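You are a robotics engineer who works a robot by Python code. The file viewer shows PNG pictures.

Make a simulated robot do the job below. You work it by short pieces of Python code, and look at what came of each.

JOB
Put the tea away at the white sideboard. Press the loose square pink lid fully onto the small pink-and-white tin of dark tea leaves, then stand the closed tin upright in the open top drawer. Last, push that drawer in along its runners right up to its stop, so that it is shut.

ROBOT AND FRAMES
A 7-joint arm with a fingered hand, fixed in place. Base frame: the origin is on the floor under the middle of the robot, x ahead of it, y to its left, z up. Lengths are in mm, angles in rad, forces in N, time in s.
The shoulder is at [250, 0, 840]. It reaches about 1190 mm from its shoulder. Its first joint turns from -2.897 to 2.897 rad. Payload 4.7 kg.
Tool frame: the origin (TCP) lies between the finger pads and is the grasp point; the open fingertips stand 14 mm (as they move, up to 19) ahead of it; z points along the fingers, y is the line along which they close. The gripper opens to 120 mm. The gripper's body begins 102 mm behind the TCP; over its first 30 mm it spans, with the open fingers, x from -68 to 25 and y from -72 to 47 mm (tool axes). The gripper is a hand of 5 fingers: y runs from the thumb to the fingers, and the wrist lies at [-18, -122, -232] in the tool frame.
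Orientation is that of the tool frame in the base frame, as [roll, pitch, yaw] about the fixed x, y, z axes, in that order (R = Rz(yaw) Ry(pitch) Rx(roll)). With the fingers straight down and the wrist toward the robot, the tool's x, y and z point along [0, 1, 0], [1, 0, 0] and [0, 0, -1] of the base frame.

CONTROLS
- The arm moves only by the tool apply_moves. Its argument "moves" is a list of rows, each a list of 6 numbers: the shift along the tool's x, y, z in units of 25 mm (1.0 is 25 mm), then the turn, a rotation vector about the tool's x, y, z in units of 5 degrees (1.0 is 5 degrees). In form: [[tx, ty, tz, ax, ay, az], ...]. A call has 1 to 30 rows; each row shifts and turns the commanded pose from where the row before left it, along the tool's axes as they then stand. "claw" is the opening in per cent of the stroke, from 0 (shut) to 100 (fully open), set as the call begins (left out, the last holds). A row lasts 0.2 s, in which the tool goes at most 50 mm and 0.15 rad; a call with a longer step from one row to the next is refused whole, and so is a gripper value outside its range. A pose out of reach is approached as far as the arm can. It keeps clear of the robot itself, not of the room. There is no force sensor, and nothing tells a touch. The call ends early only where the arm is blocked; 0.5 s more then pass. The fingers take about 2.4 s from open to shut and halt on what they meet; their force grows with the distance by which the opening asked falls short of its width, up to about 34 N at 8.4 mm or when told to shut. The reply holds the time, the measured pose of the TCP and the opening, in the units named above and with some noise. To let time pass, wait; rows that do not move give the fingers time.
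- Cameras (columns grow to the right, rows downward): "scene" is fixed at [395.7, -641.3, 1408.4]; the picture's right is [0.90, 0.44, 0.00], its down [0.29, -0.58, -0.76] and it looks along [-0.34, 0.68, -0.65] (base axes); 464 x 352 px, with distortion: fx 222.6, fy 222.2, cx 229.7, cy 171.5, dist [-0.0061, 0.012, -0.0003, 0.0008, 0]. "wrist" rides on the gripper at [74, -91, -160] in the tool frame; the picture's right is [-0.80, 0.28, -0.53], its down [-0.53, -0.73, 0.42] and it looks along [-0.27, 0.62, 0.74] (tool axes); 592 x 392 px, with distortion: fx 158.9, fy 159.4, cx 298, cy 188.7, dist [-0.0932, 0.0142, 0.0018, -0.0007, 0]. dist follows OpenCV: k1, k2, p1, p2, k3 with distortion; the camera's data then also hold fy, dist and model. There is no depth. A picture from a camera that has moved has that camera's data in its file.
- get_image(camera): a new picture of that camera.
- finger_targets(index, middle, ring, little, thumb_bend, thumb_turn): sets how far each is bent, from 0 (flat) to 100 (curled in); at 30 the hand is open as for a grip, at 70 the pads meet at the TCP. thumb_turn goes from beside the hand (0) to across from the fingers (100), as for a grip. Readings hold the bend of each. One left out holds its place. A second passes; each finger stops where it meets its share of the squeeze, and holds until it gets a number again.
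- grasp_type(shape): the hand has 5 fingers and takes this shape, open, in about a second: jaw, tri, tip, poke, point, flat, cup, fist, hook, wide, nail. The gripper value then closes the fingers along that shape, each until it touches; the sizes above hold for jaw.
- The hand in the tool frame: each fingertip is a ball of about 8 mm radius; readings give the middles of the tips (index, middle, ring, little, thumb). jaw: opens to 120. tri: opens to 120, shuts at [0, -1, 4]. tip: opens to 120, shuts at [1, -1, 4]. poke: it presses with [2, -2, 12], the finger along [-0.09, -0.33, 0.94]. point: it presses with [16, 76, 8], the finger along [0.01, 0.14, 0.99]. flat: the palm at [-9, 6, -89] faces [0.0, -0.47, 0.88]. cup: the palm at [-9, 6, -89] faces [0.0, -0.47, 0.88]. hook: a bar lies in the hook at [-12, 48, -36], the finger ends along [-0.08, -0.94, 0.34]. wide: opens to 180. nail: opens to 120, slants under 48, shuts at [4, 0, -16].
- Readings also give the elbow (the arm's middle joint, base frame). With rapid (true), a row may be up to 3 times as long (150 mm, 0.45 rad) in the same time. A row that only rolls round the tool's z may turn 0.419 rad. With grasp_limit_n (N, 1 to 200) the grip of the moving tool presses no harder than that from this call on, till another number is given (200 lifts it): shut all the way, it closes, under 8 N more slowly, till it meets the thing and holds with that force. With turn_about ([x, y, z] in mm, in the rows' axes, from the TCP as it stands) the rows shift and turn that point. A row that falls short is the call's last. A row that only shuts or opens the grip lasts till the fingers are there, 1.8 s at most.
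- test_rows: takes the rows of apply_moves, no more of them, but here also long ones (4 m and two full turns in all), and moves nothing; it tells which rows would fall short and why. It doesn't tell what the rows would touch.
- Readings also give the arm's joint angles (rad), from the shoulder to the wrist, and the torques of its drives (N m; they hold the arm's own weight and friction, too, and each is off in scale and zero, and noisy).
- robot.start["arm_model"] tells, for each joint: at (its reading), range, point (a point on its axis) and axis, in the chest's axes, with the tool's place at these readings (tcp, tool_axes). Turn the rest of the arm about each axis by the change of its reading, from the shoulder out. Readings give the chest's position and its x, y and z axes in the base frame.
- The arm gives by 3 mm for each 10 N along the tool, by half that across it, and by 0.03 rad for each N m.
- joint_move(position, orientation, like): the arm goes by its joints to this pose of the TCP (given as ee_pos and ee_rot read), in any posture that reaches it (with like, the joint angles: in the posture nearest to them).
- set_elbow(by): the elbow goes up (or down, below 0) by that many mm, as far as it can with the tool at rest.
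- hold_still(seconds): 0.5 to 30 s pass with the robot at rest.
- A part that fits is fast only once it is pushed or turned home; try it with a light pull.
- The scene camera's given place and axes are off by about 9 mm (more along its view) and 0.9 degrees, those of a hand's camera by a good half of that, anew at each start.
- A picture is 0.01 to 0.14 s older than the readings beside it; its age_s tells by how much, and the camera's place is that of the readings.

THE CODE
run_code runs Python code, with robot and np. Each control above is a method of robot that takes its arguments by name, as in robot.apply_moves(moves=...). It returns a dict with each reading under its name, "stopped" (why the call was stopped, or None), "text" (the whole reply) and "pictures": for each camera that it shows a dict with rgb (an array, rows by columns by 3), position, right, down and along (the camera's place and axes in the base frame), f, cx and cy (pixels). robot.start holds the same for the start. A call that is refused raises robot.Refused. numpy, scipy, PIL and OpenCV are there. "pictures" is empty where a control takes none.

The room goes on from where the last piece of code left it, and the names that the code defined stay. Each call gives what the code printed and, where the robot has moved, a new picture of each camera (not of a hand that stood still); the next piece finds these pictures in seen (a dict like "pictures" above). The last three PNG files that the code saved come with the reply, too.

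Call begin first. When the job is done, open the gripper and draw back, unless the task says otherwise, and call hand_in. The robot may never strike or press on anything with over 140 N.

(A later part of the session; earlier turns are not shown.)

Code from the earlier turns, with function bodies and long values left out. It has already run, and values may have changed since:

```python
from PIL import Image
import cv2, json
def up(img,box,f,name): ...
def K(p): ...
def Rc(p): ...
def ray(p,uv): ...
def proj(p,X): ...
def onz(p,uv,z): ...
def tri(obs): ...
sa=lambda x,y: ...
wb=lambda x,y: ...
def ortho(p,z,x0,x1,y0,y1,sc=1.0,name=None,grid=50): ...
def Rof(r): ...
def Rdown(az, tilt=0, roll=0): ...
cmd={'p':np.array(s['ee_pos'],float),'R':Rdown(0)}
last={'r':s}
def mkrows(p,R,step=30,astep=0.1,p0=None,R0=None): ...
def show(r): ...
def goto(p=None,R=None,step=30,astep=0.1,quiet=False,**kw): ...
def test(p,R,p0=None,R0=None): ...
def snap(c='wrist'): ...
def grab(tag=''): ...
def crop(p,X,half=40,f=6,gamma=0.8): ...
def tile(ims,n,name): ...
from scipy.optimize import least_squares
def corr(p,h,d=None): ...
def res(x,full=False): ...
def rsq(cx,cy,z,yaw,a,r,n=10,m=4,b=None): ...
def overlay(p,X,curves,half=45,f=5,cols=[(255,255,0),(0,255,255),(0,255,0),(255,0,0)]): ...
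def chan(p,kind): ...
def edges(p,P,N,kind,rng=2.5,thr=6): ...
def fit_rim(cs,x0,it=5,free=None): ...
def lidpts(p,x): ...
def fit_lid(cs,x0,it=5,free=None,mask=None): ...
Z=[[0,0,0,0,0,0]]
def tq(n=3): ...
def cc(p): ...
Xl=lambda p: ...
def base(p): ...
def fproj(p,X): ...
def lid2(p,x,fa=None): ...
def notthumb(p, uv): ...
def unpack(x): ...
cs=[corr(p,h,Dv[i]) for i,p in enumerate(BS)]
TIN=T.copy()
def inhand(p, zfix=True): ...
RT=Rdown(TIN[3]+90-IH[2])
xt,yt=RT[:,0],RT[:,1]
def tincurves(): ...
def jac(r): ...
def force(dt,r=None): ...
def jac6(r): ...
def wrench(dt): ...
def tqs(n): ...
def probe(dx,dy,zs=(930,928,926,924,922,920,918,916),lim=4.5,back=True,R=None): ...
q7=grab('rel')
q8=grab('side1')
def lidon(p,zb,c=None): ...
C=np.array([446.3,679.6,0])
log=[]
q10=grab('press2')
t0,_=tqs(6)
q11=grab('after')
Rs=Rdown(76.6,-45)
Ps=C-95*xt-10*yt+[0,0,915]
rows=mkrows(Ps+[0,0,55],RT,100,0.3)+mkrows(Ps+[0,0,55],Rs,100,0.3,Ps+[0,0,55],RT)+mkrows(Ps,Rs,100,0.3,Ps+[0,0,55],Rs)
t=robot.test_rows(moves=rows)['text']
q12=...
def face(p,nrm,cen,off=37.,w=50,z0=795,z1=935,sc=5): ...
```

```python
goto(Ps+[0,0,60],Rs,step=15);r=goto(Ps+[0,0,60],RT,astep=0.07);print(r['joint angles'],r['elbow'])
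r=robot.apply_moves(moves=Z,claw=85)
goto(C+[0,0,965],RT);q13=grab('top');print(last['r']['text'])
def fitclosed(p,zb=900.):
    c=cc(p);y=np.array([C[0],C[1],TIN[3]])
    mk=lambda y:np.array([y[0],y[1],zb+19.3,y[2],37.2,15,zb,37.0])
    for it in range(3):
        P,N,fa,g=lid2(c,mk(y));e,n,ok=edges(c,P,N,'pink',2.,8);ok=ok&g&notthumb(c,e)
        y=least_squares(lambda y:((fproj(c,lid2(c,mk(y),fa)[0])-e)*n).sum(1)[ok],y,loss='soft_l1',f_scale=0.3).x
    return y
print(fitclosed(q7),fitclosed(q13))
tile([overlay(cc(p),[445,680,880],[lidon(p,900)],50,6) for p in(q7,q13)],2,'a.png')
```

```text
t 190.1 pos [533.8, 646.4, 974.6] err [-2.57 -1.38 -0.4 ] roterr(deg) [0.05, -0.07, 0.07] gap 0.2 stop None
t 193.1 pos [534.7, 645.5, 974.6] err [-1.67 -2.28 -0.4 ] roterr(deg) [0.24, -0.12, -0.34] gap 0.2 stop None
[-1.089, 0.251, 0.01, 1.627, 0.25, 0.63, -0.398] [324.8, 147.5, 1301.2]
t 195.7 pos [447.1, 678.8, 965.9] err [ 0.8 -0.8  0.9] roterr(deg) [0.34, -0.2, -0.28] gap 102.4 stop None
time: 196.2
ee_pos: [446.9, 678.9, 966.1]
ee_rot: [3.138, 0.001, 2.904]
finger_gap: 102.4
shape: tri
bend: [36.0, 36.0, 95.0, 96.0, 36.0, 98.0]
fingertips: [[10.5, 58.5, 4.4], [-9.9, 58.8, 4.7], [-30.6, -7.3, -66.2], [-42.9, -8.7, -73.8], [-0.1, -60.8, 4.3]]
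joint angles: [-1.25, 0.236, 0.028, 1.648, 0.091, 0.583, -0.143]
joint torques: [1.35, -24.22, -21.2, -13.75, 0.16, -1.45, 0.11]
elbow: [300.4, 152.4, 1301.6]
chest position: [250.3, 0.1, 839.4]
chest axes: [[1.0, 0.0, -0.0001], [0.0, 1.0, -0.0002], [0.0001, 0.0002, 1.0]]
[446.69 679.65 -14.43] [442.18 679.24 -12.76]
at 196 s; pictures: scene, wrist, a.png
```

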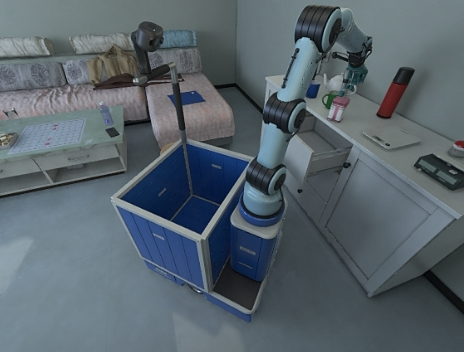

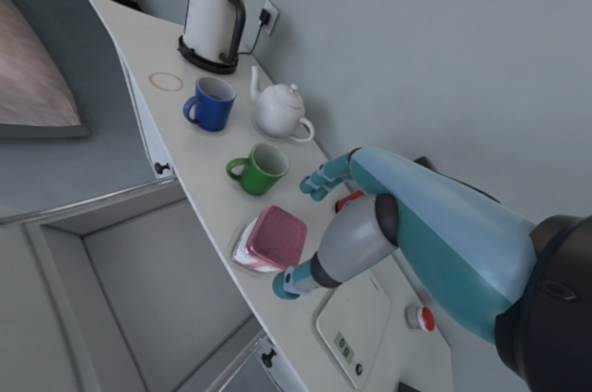

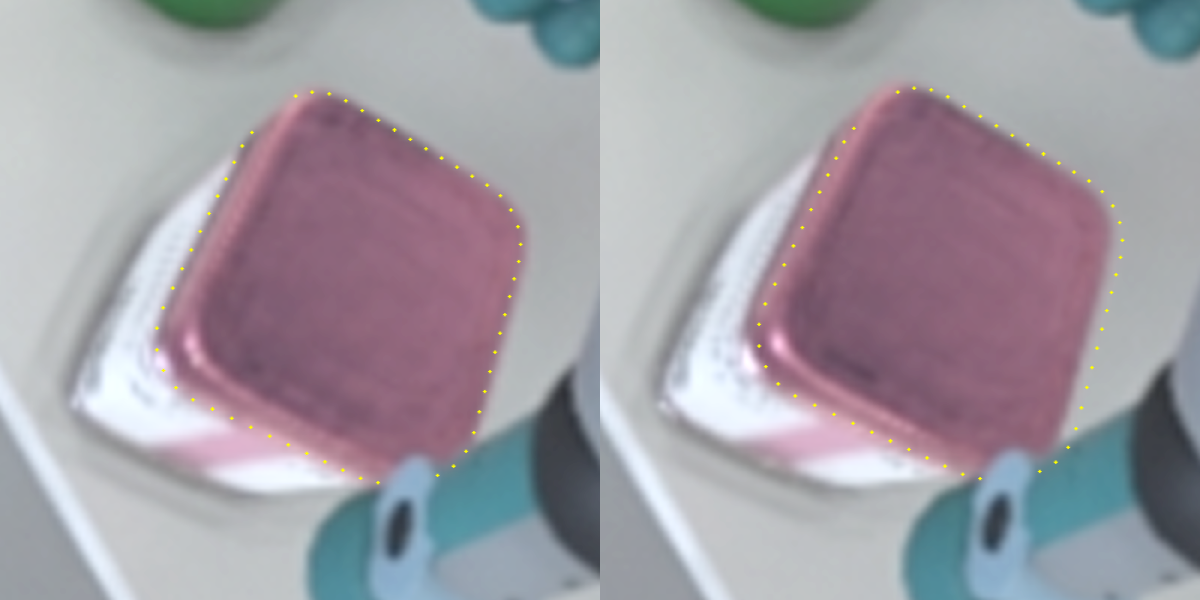

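```python
C2=np.array([443.8,679.5,0])
goto(C2+[0,0,935],step=10);goto(C2+[0,0,914],step=5);q14=grab('pp0');print(inhand(q14))
r=robot.apply_moves(moves=Z*3,claw=68,grasp_limit_n=6)
r=robot.apply_moves(moves=Z*8,claw=40,grasp_limit_n=6)
r=robot.apply_moves(moves=Z*4,claw=40,grasp_limit_n=14);print(r['finger_gap'],r['fingertips'])
q15=grab('pp1');t0,_=tqs(8)
for z in(916,918,920,923):
    goto(C2+[0,0,z],step=2,quiet=True);t,_=tqs(5);print(z,force(t-t0))
q16=grab('pp2')
tile([crop(cc(p),p['cmdp']-[0,0,30],55,6)[0] for p in(q15,q16)],2,'a.png')
```

```text
t 197.5 pos [442.3, 678.6, 934.0] err [-1.5 -0.9 -1. ] roterr(deg) [0.19, -0.1, -0.16] gap 102.4 stop None
t 198.9 pos [441.8, 678.2, 914.4] err [-2.  -1.3  0.4] roterr(deg) [0.19, -0.1, -0.16] gap 102.4 stop None
[-0.41 -1.95  0.46 -0.04]
75.8 [[10.5, 45.8, 4.9], [-10.4, 45.7, 5.4], [-30.0, -4.4, -76.8], [-44.4, -7.2, -83.5], [0.2, -47.8, 4.4]]
916 [-0.15 -0.29 -2.36]
918 [-0.15 -0.27 -2.43]
920 [-0.07 -0.22 -2.28]
923 [-0.09 -0.35 -2.28]
at 216 s; pictures: scene, wrist, a.png
```

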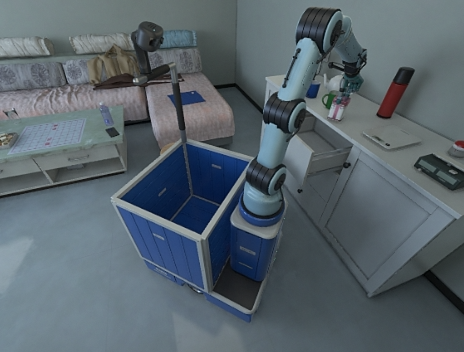

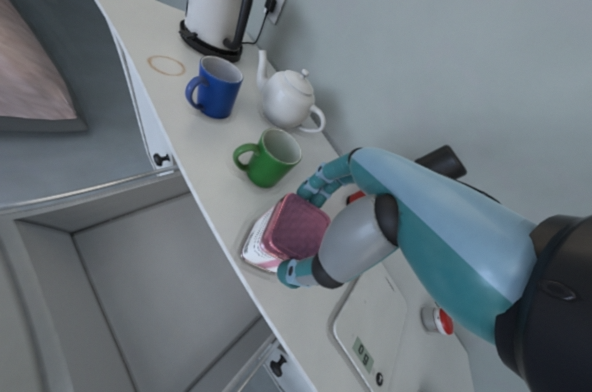

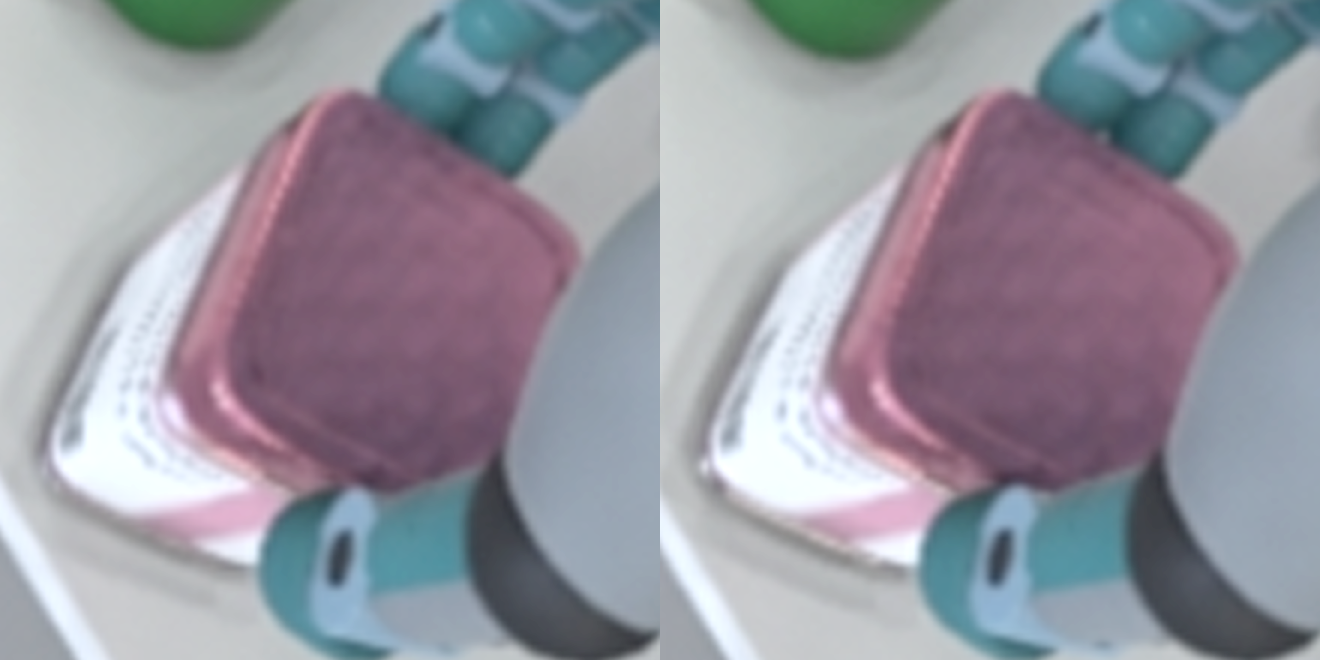

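```python
goto(C2+[0,0,914],step=2)
r=robot.apply_moves(moves=Z*4,claw=85);print(r['finger_gap'])
goto(C2-yt*1+[0,0,884],step=6);q17=grab('body0')
t0e,_=tqs(6)
r=robot.apply_moves(moves=Z*3,claw=68,grasp_limit_n=6)
r=robot.apply_moves(moves=Z*8,claw=40,grasp_limit_n=6)
r=robot.apply_moves(moves=Z*4,claw=40,grasp_limit_n=18);print(r['finger_gap'],r['fingertips'])
q18=grab('body1')
U=np.array([-0.7079,0.7063,0]);Nn=np.array([0.7063,0.7079,0])
DP=lambda d,s_,z:Nn*d+U*s_+np.array([0,0,z])
for az in(135,45):
    Rd=Rdown(az);p1=cmd['p']+[0,0,50];p2=DP(632,200,934)
    rows=mkrows(p1,RT,100,.3)+mkrows(p2,Rd,100,.3,p1,RT)+mkrows(DP(632,200,640),Rd,100,.3,p2,Rd)
    print(az,robot.test_rows(moves=rows)['text'])
tile([crop(cc(p),p['cmdp']-[0,0,0],70,5)[0] for p in(q17,q18)],2,'a.png')
```

```text
t 217.5 pos [443.2, 680.0, 913.8] err [-0.6  0.5 -0.2] roterr(deg) [0.31, -0.07, -0.05] gap 74.6 stop None
101.6
t 221.2 pos [442.2, 676.8, 883.7] err [-1.37 -1.73 -0.3 ] roterr(deg) [0.41, -0.16, -0.05] gap 101.6 stop None
66.9 [[9.5, 42.4, 4.4], [-10.1, 42.9, 5.3], [-30.1, -4.9, -78.1], [-44.1, -6.3, -84.3], [0.8, -42.7, 4.0]]
135 every row is in reach
fingertips at the last pose, as now bent (base frame): [[266.0, 610.0, 634.0], [280.0, 625.0, 634.0], [328.0, 605.0, 717.0], [338.0, 614.0, 723.0], [333.0, 556.0, 635.0]]
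45 every row is in reach
fingertips at the last pose, as now bent (base frame): [[326.0, 624.0, 634.0], [341.0, 611.0, 634.0], [321.0, 563.0, 717.0], [330.0, 552.0, 723.0], [272.0, 558.0, 635.0]]
at 229 s; pictures: scene, wrist, a.png
```

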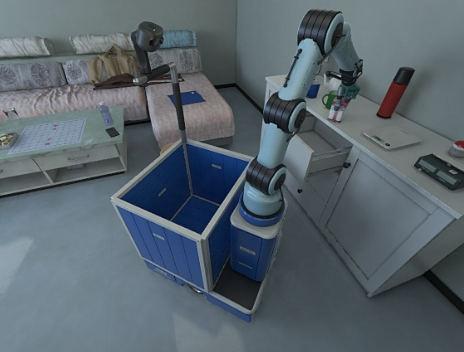

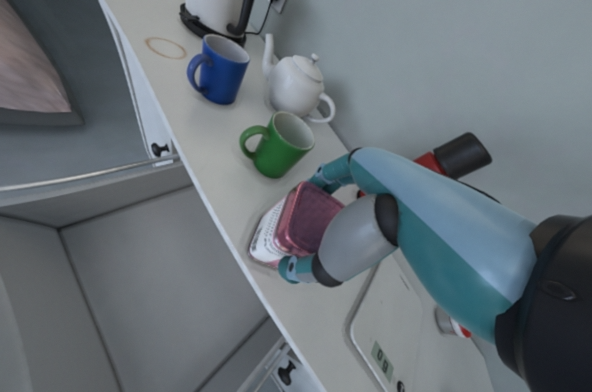

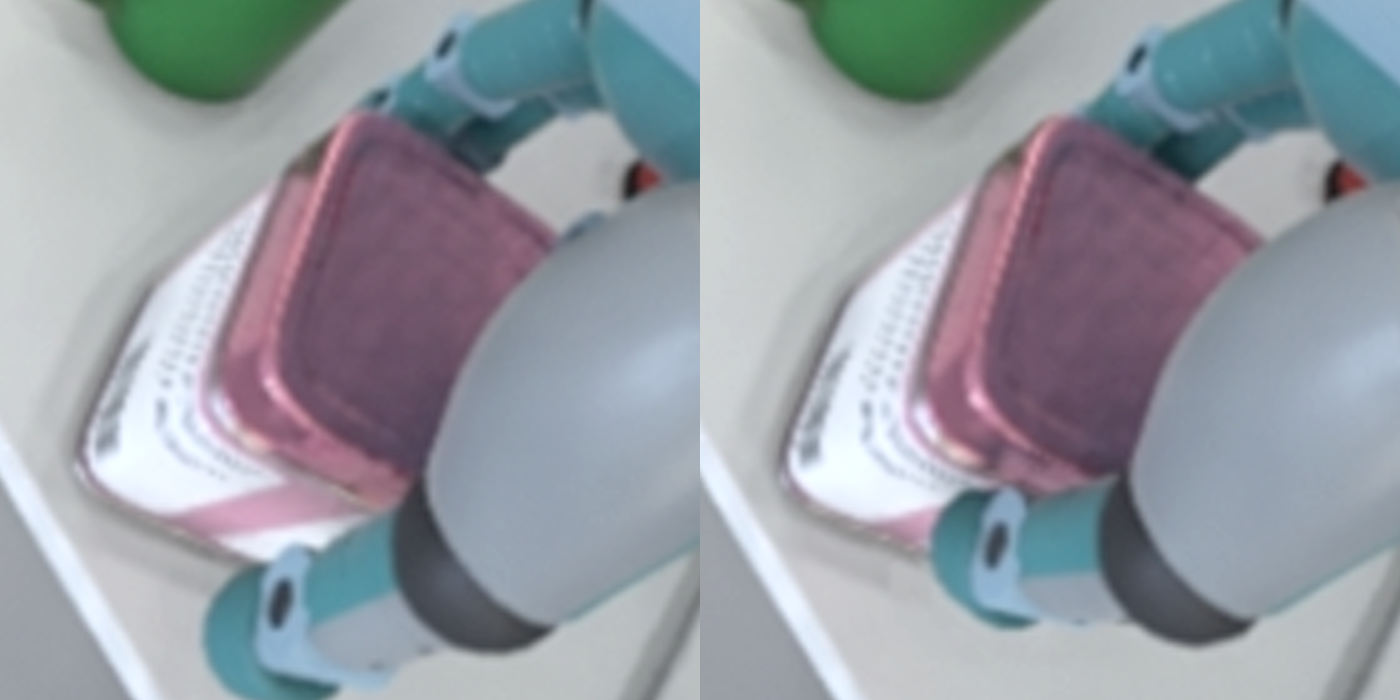

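```python
goto(cmd['p']+[0,0,15],step=4);goto(cmd['p']+[0,0,35],step=10);q19=grab('lifted')
Rd=Rdown(135)
goto(DP(632,200,934),Rdown(95),step=14,astep=0.05);d1=grab('d1')
goto(DP(632,200,934),Rd,astep=0.06);d2=grab('d2');print(last['r']['text'])
tile([crop(cc(p),p['cmdp']-[0,0,0],70,4)[0] for p in(q18,q19,d2)],3,'a.png')
Image.fromarray(cv2.resize(d1['rgb'],None,fx=3,fy=3,interpolation=cv2.INTER_CUBIC)).save('b.png')
Image.fromarray(cv2.resize(d2['rgb'],None,fx=3,fy=3,interpolation=cv2.INTER_CUBIC)).save('c.png')
```

```text
t 230.4 pos [440.1, 676.3, 896.9] err [-3.47 -2.23 -2.1 ] roterr(deg) [0.32, -0.02, -0.28] gap 66.9 stop None
t 231.7 pos [441.4, 678.4, 933.5] err [-2.17 -0.13 -0.5 ] roterr(deg) [0.38, -0.03, -0.16] gap 66.9 stop None
t 235.3 pos [304.3, 588.4, 931.9] err [-0.5  -0.25 -2.1 ] roterr(deg) [0.03, 0.06, 0.08] gap 66.5 stop None
t 238.8 pos [303.4, 586.5, 933.9] err [-1.4  -2.15 -0.1 ] roterr(deg) [0.02, -0.15, -0.16] gap 66.5 stop None
time: 239.4
ee_pos: [303.2, 586.5, 933.8]
ee_rot: [-3.14, 0.002, -2.359]
finger_gap: 67.1
shape: tri
bend: [47.0, 47.0, 100.0, 100.0, 48.0, 99.0]
fingertips: [[10.1, 42.1, 4.9], [-10.5, 42.7, 5.2], [-30.1, -4.9, -78.1], [-44.1, -6.3, -84.3], [0.8, -42.2, 3.4]]
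joint angles: [-1.283, 0.14, 0.063, 1.805, 0.719, 0.925, -1.456]
joint torques: [1.34, -22.42, -20.68, -13.66, 1.29, -0.02, 0.21]
elbow: [287.1, 119.8, 1312.8]
chest position: [250.3, 0.2, 839.4]
chest axes: [[1.0, 0.0, -0.0001], [0.0, 1.0, -0.0002], [0.0001, 0.0002, 1.0]]
at 239 s; pictures: scene, wrist, a.png, b.png, c.png
```

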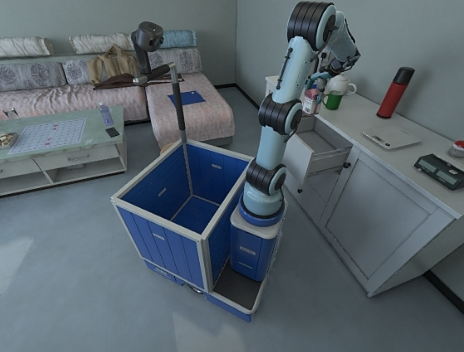

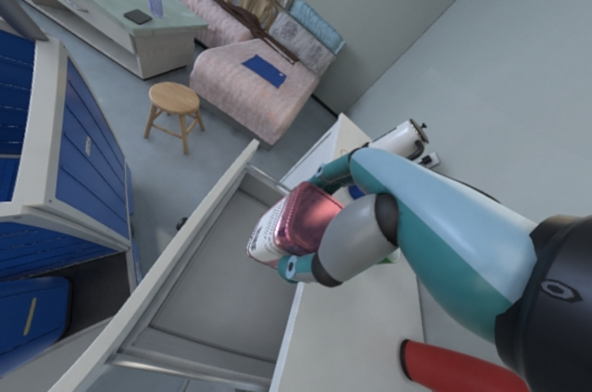

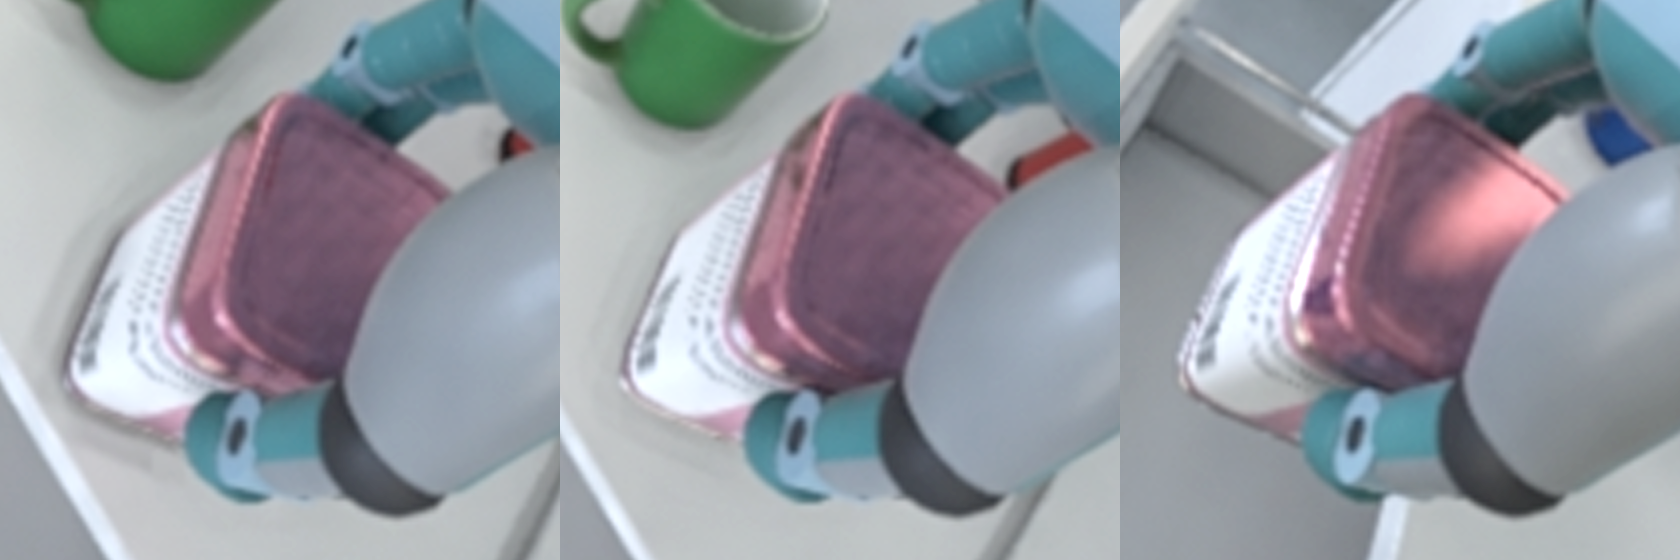

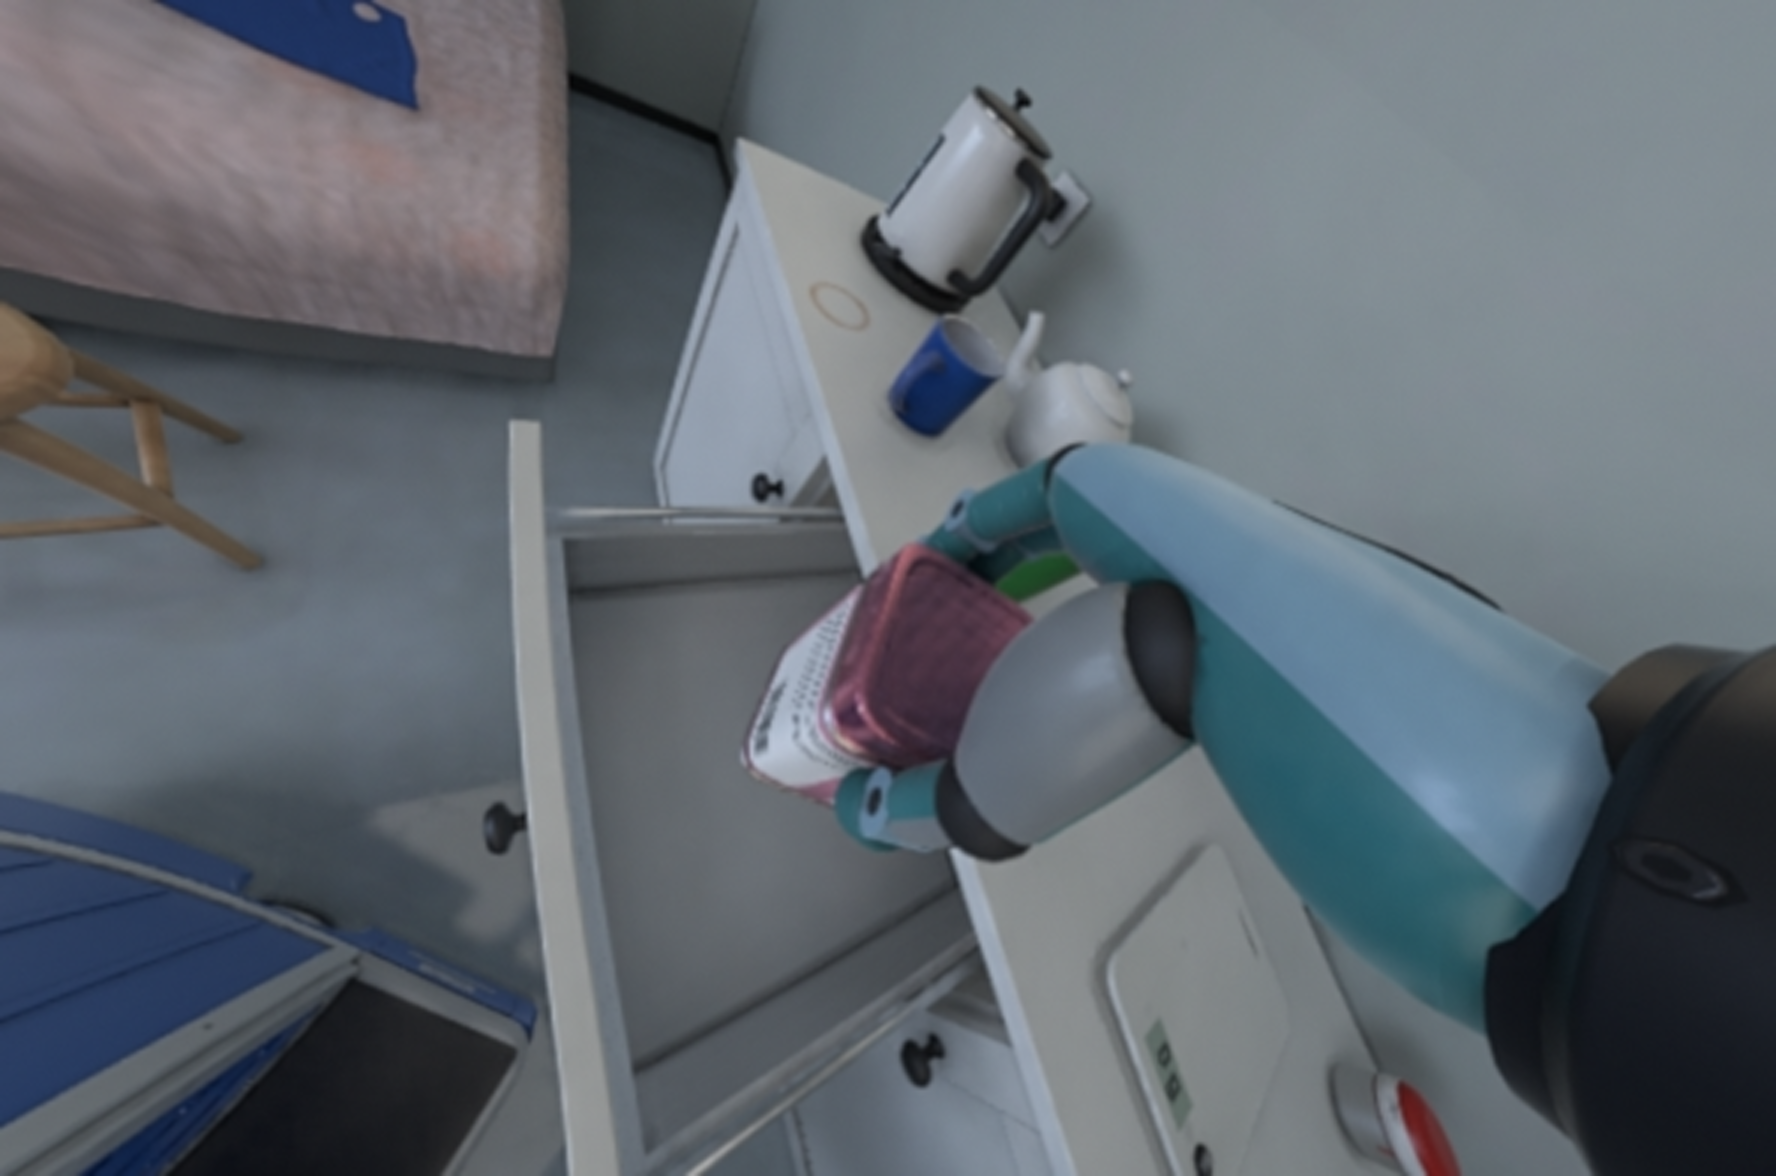

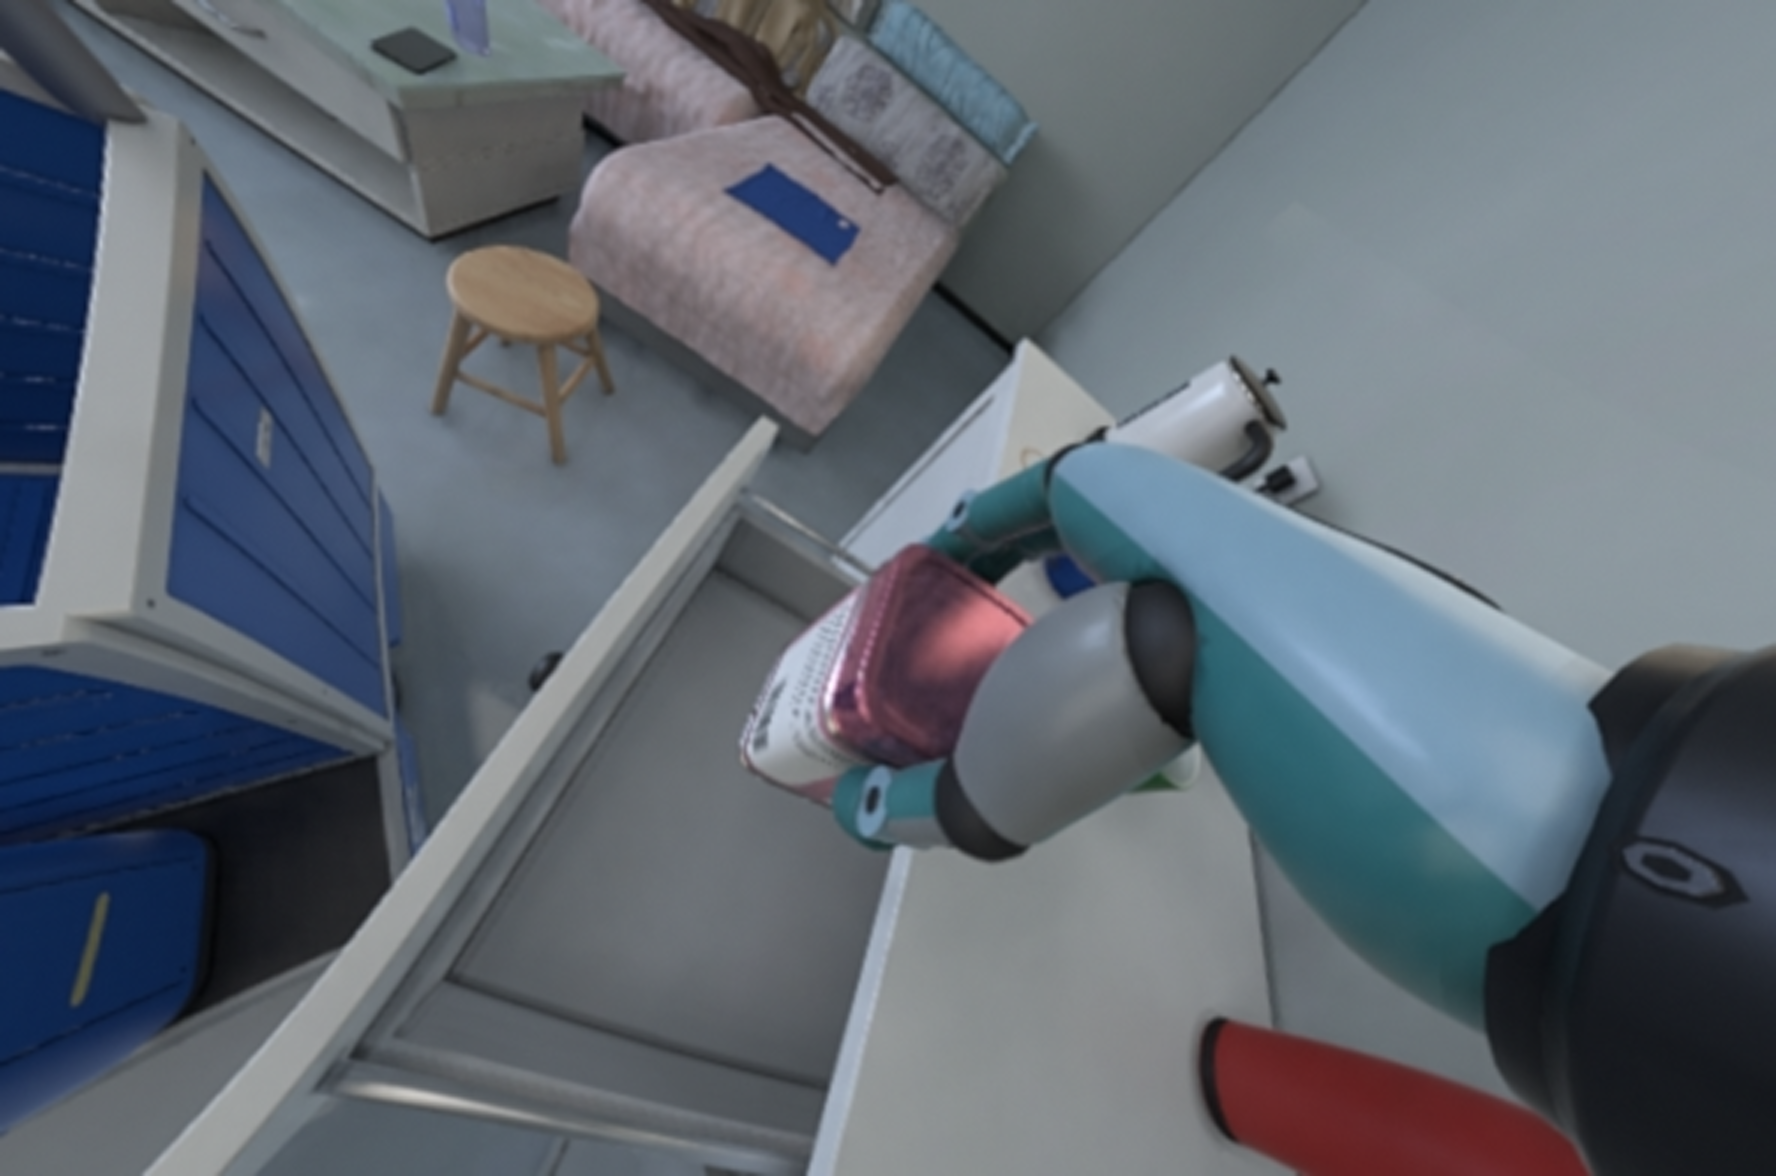

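```python
ds=lambda X:np.array([X@Nn,X@U,X[2]])
c1,c2=cc(d1),cc(d2)
X,e=tri([(cs[2],wb(392,1010)),(cs[3],wb(850,955)),(cs[4],wb(596,889)),(c2,wb(449,977))]);print('fR',ds(X),e);zf=X[2]
X,e=tri([(cs[2],wb(398,533)),(cs[4],wb(285,605)),(c2,wb(717,567))]);print('fL',ds(X),e);zf=max(zf,X[2])
X,e=tri([(cs[5],wb(539,846)),(c1,wb(497,828)),(c2,wb(547,672))]);print('knob',X,ds(X),e);KN=X
X,e=tri([(cs[5],wb(560,497)),(c1,wb(761,488)),(cs[2],wb(607,433))]);print('knobL',X,ds(X),e)
X,e=tri([(cs[6],wb(562,595)),(c1,wb(916,1062)),(cs[2],wb(698,1016))]);print('knobR',X,ds(X),e)
print(zf)
if 560<zf<600:
    goto(DP(630,200,800),step=14);print(tqs(3)[0]);t0,_=tqs(4)
    for z in(760,730,700):
        goto(DP(630,200,z),step=10);print(force(tqs(2)[0]-t0))
    d3=grab('d3');print(last['r']['text'])
    up(snap('scene')['rgb'],(230,20,400,200),5,'a.png')
```

```text
fR [531.47   1.29 574.76] [1.5  1.21 1.73 1.27]
fL [530.84 405.21 573.57] [0.6  1.21 1.76]
knob [193.44 476.88 670.36] [474.21 199.88 670.36] [1.4  1.78 0.52]
knobL [174.58 851.83 660.57] [726.32 478.06 660.57] [1.6  0.9  0.84]
knobR [565.68 460.27 659.08] [725.37 -75.35 659.08] [0.43 1.06 0.67]
574.7609472426866
t 241.9 pos [302.4, 586.3, 797.6] err [-0.99 -0.94 -2.4 ] roterr(deg) [-0.06, 0.02, 0.18] gap 66.2 stop None
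[  1.22 -24.55 -21.71 -11.71   1.09   0.51   0.17]
t 245.5 pos [303.2, 586.4, 758.3] err [-0.19 -0.84 -1.7 ] roterr(deg) [0.02, 0.11, 0.07] gap 66.4 stop None
[-0.06  1.29 -0.92]
t 247.4 pos [302.9, 586.5, 728.3] err [-0.49 -0.74 -1.7 ] roterr(deg) [0.02, 0.11, 0.18] gap 65.5 stop None
[ 0.03  2.37 -1.56]
t 249.2 pos [302.5, 585.0, 699.7] err [-0.89 -2.24 -0.3 ] roterr(deg) [0.11, 0.02, 0.18] gap 65.5 stop None
[ 0.19  3.42 -2.43]
time: 250.5
ee_pos: [302.3, 585.1, 699.6]
ee_rot: [3.14, -0.001, -2.353]
finger_gap: 65.7
shape: tri
bend: [48.0, 47.0, 100.0, 100.0, 49.0, 99.0]
fingertips: [[11.2, 42.5, 5.4], [-10.5, 42.7, 5.2], [-30.1, -4.9, -78.1], [-44.1, -6.3, -84.3], [1.0, -43.3, 2.8]]
joint angles: [-1.285, 0.295, 0.29, 1.916, 1.134, 0.623, -2.025]
joint torques: [1.0, -26.35, -21.43, -9.81, 0.85, 1.04, 0.22]
elbow: [317.4, 229.8, 1254.1]
chest position: [250.3, 0.2, 839.4]
chest axes: [[1.0, 0.0, -0.0001], [0.0, 1.0, -0.0002], [0.0001, 0.0002, 1.0]]
at 251 s; pictures: scene, wrist, a.png
```

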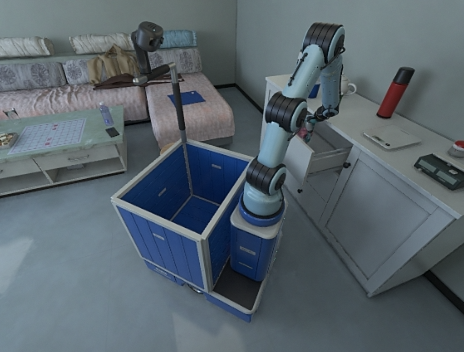

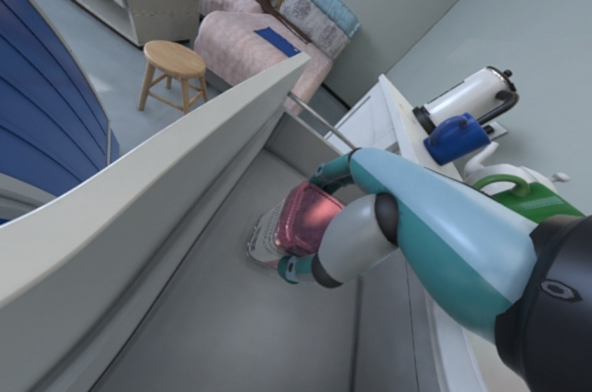

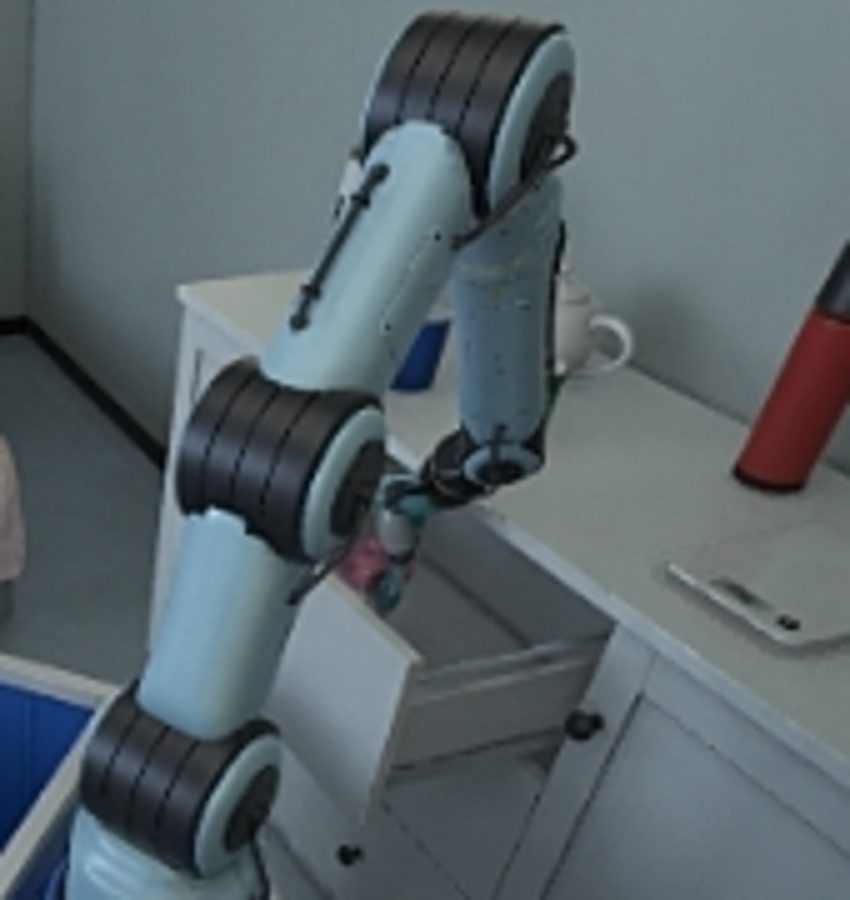

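```python
goto(DP(630,200,680),step=6);goto(DP(630,200,667),step=4);goto(DP(630,200,664),step=2);t0,_=tqs(6)
for z in np.arange(662.5,645,-1.5):
    goto(DP(630,200,z),step=2,quiet=True);t,e=tq(3);F=force(t-t0);print(z,F,e)
    if F[2]>3.0: break
d4=grab('d4')
tile([crop(cc(p),p['cmdp']-[0,0,0],70,5)[0] for p in(q18,d4)],2,'a.png')
```

```text
t 251.7 pos [302.0, 585.8, 681.4] err [-1.39 -1.44  1.4 ] roterr(deg) [0.02, 0.11, 0.18] gap 65.9 stop None
t 253.1 pos [300.9, 586.4, 667.0] err [-2.49 -0.84  0.  ] roterr(deg) [0.02, 0.11, 0.18] gap 65.9 stop None
t 253.9 pos [300.8, 584.9, 663.9] err [-2.59 -2.34 -0.1 ] roterr(deg) [-0.06, 0.02, 0.18] gap 65.9 stop None
662.5 [-0.02  0.05 -0.04] [300.33 585.33 661.77]
661.0 [ 0.   -0.01  0.03] [301.93 585.5  660.6 ]
659.5 [-0.18  0.31 -0.25] [300.9  585.2  660.13]
658.0 [ 0.02 -0.5   2.77] [300.9 586.1 658.7]
656.5 [ 0.16 -1.32  5.37] [301.   586.13 658.4 ]
at 264 s; pictures: scene, wrist, a.png
```

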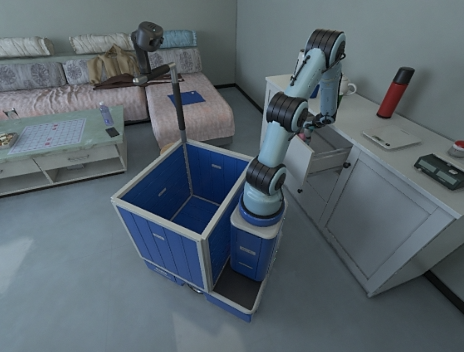

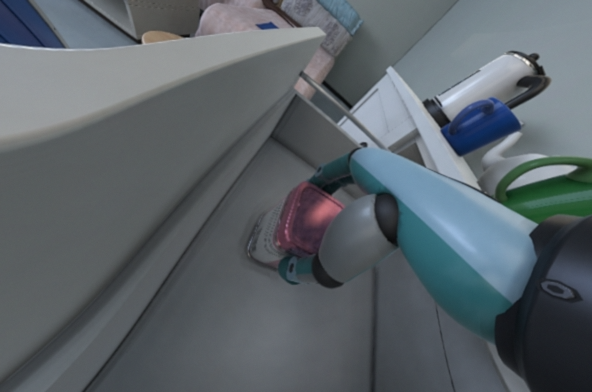

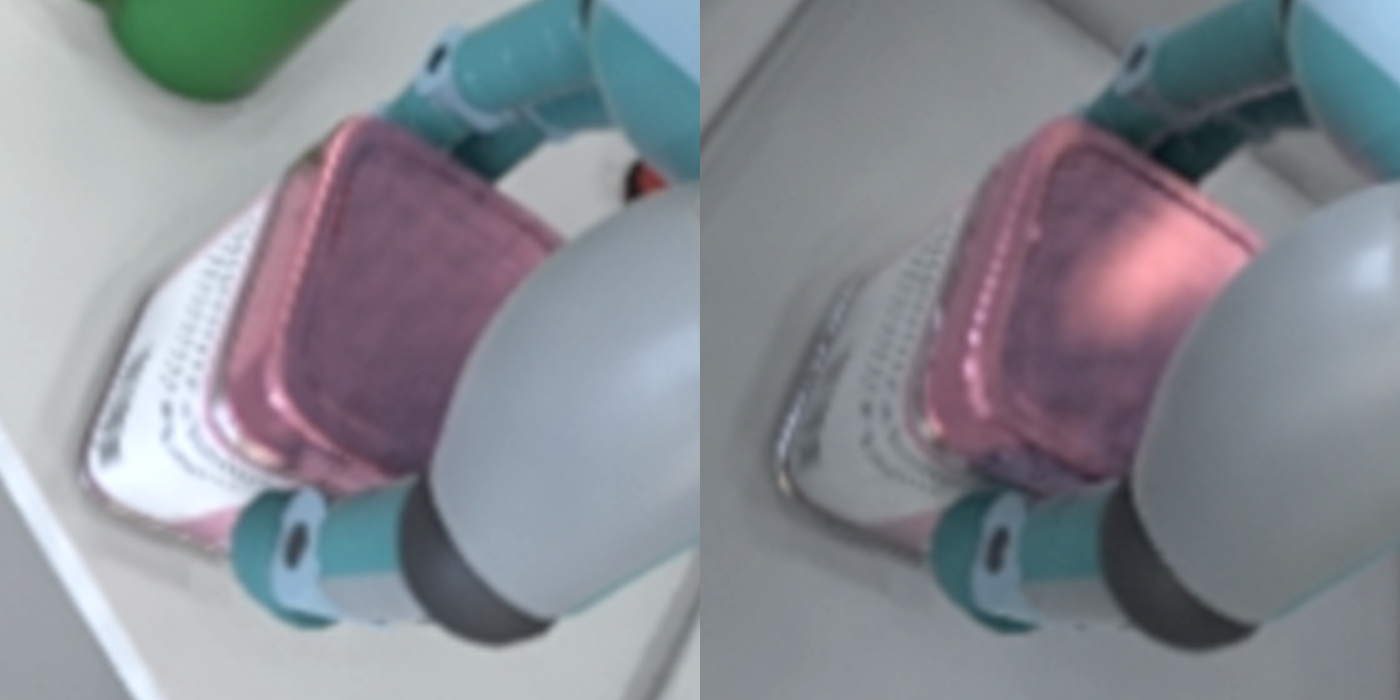

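```python
goto(DP(630,200,657.5),step=2)
r=robot.apply_moves(moves=Z*3,claw=64);r=robot.apply_moves(moves=Z*3,claw=86);print(r['finger_gap'])
d5=grab('d5')
goto(DP(630,200,730),step=8);d6=grab('d6')
goto(DP(630,200,880),step=20);d7=grab('d7');print(last['r']['text'])
tile([crop(cc(p),DP(630,200,650),60,4)[0] for p in(d5,d6,d7)],3,'a.png')
Image.fromarray(cv2.resize(d7['rgb'],None,fx=3,fy=3,interpolation=cv2.INTER_CUBIC)).save('b.png')
```

```text
t 264.4 pos [301.0, 586.1, 658.5] err [-2.39 -1.14  1.  ] roterr(deg) [0.27, 0.02, 0.18] gap 66.3 stop None
103.2
t 270.8 pos [301.4, 586.5, 729.6] err [-1.99 -0.74 -0.4 ] roterr(deg) [-0.02, -0.02, 0.18] gap 103.2 stop None
t 273.4 pos [302.8, 586.2, 880.6] err [-0.59 -1.04  0.6 ] roterr(deg) [-0.02, -0.02, 0.18] gap 103.2 stop None
time: 273.9
ee_pos: [303.1, 586.4, 880.6]
ee_rot: [-3.141, -0.002, -2.353]
finger_gap: 103.2
shape: tri
bend: [36.0, 36.0, 95.0, 96.0, 36.0, 98.0]
fingertips: [[9.7, 60.7, 4.4], [-10.6, 59.7, 4.4], [-29.5, -8.1, -65.9], [-42.8, -10.2, -73.9], [-0.1, -61.4, 4.4]]
joint angles: [-1.283, 0.152, 0.127, 1.845, 0.785, 0.845, -1.562]
joint torques: [0.91, -21.37, -19.73, -11.94, 1.01, 0.15, 0.14]
elbow: [291.3, 139.7, 1305.5]
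chest position: [250.3, 0.1, 839.4]
chest axes: [[1.0, 0.0, -0.0001], [0.0, 1.0, -0.0001], [0.0001, 0.0001, 1.0]]
at 274 s; pictures: scene, wrist, a.png, b.png
```

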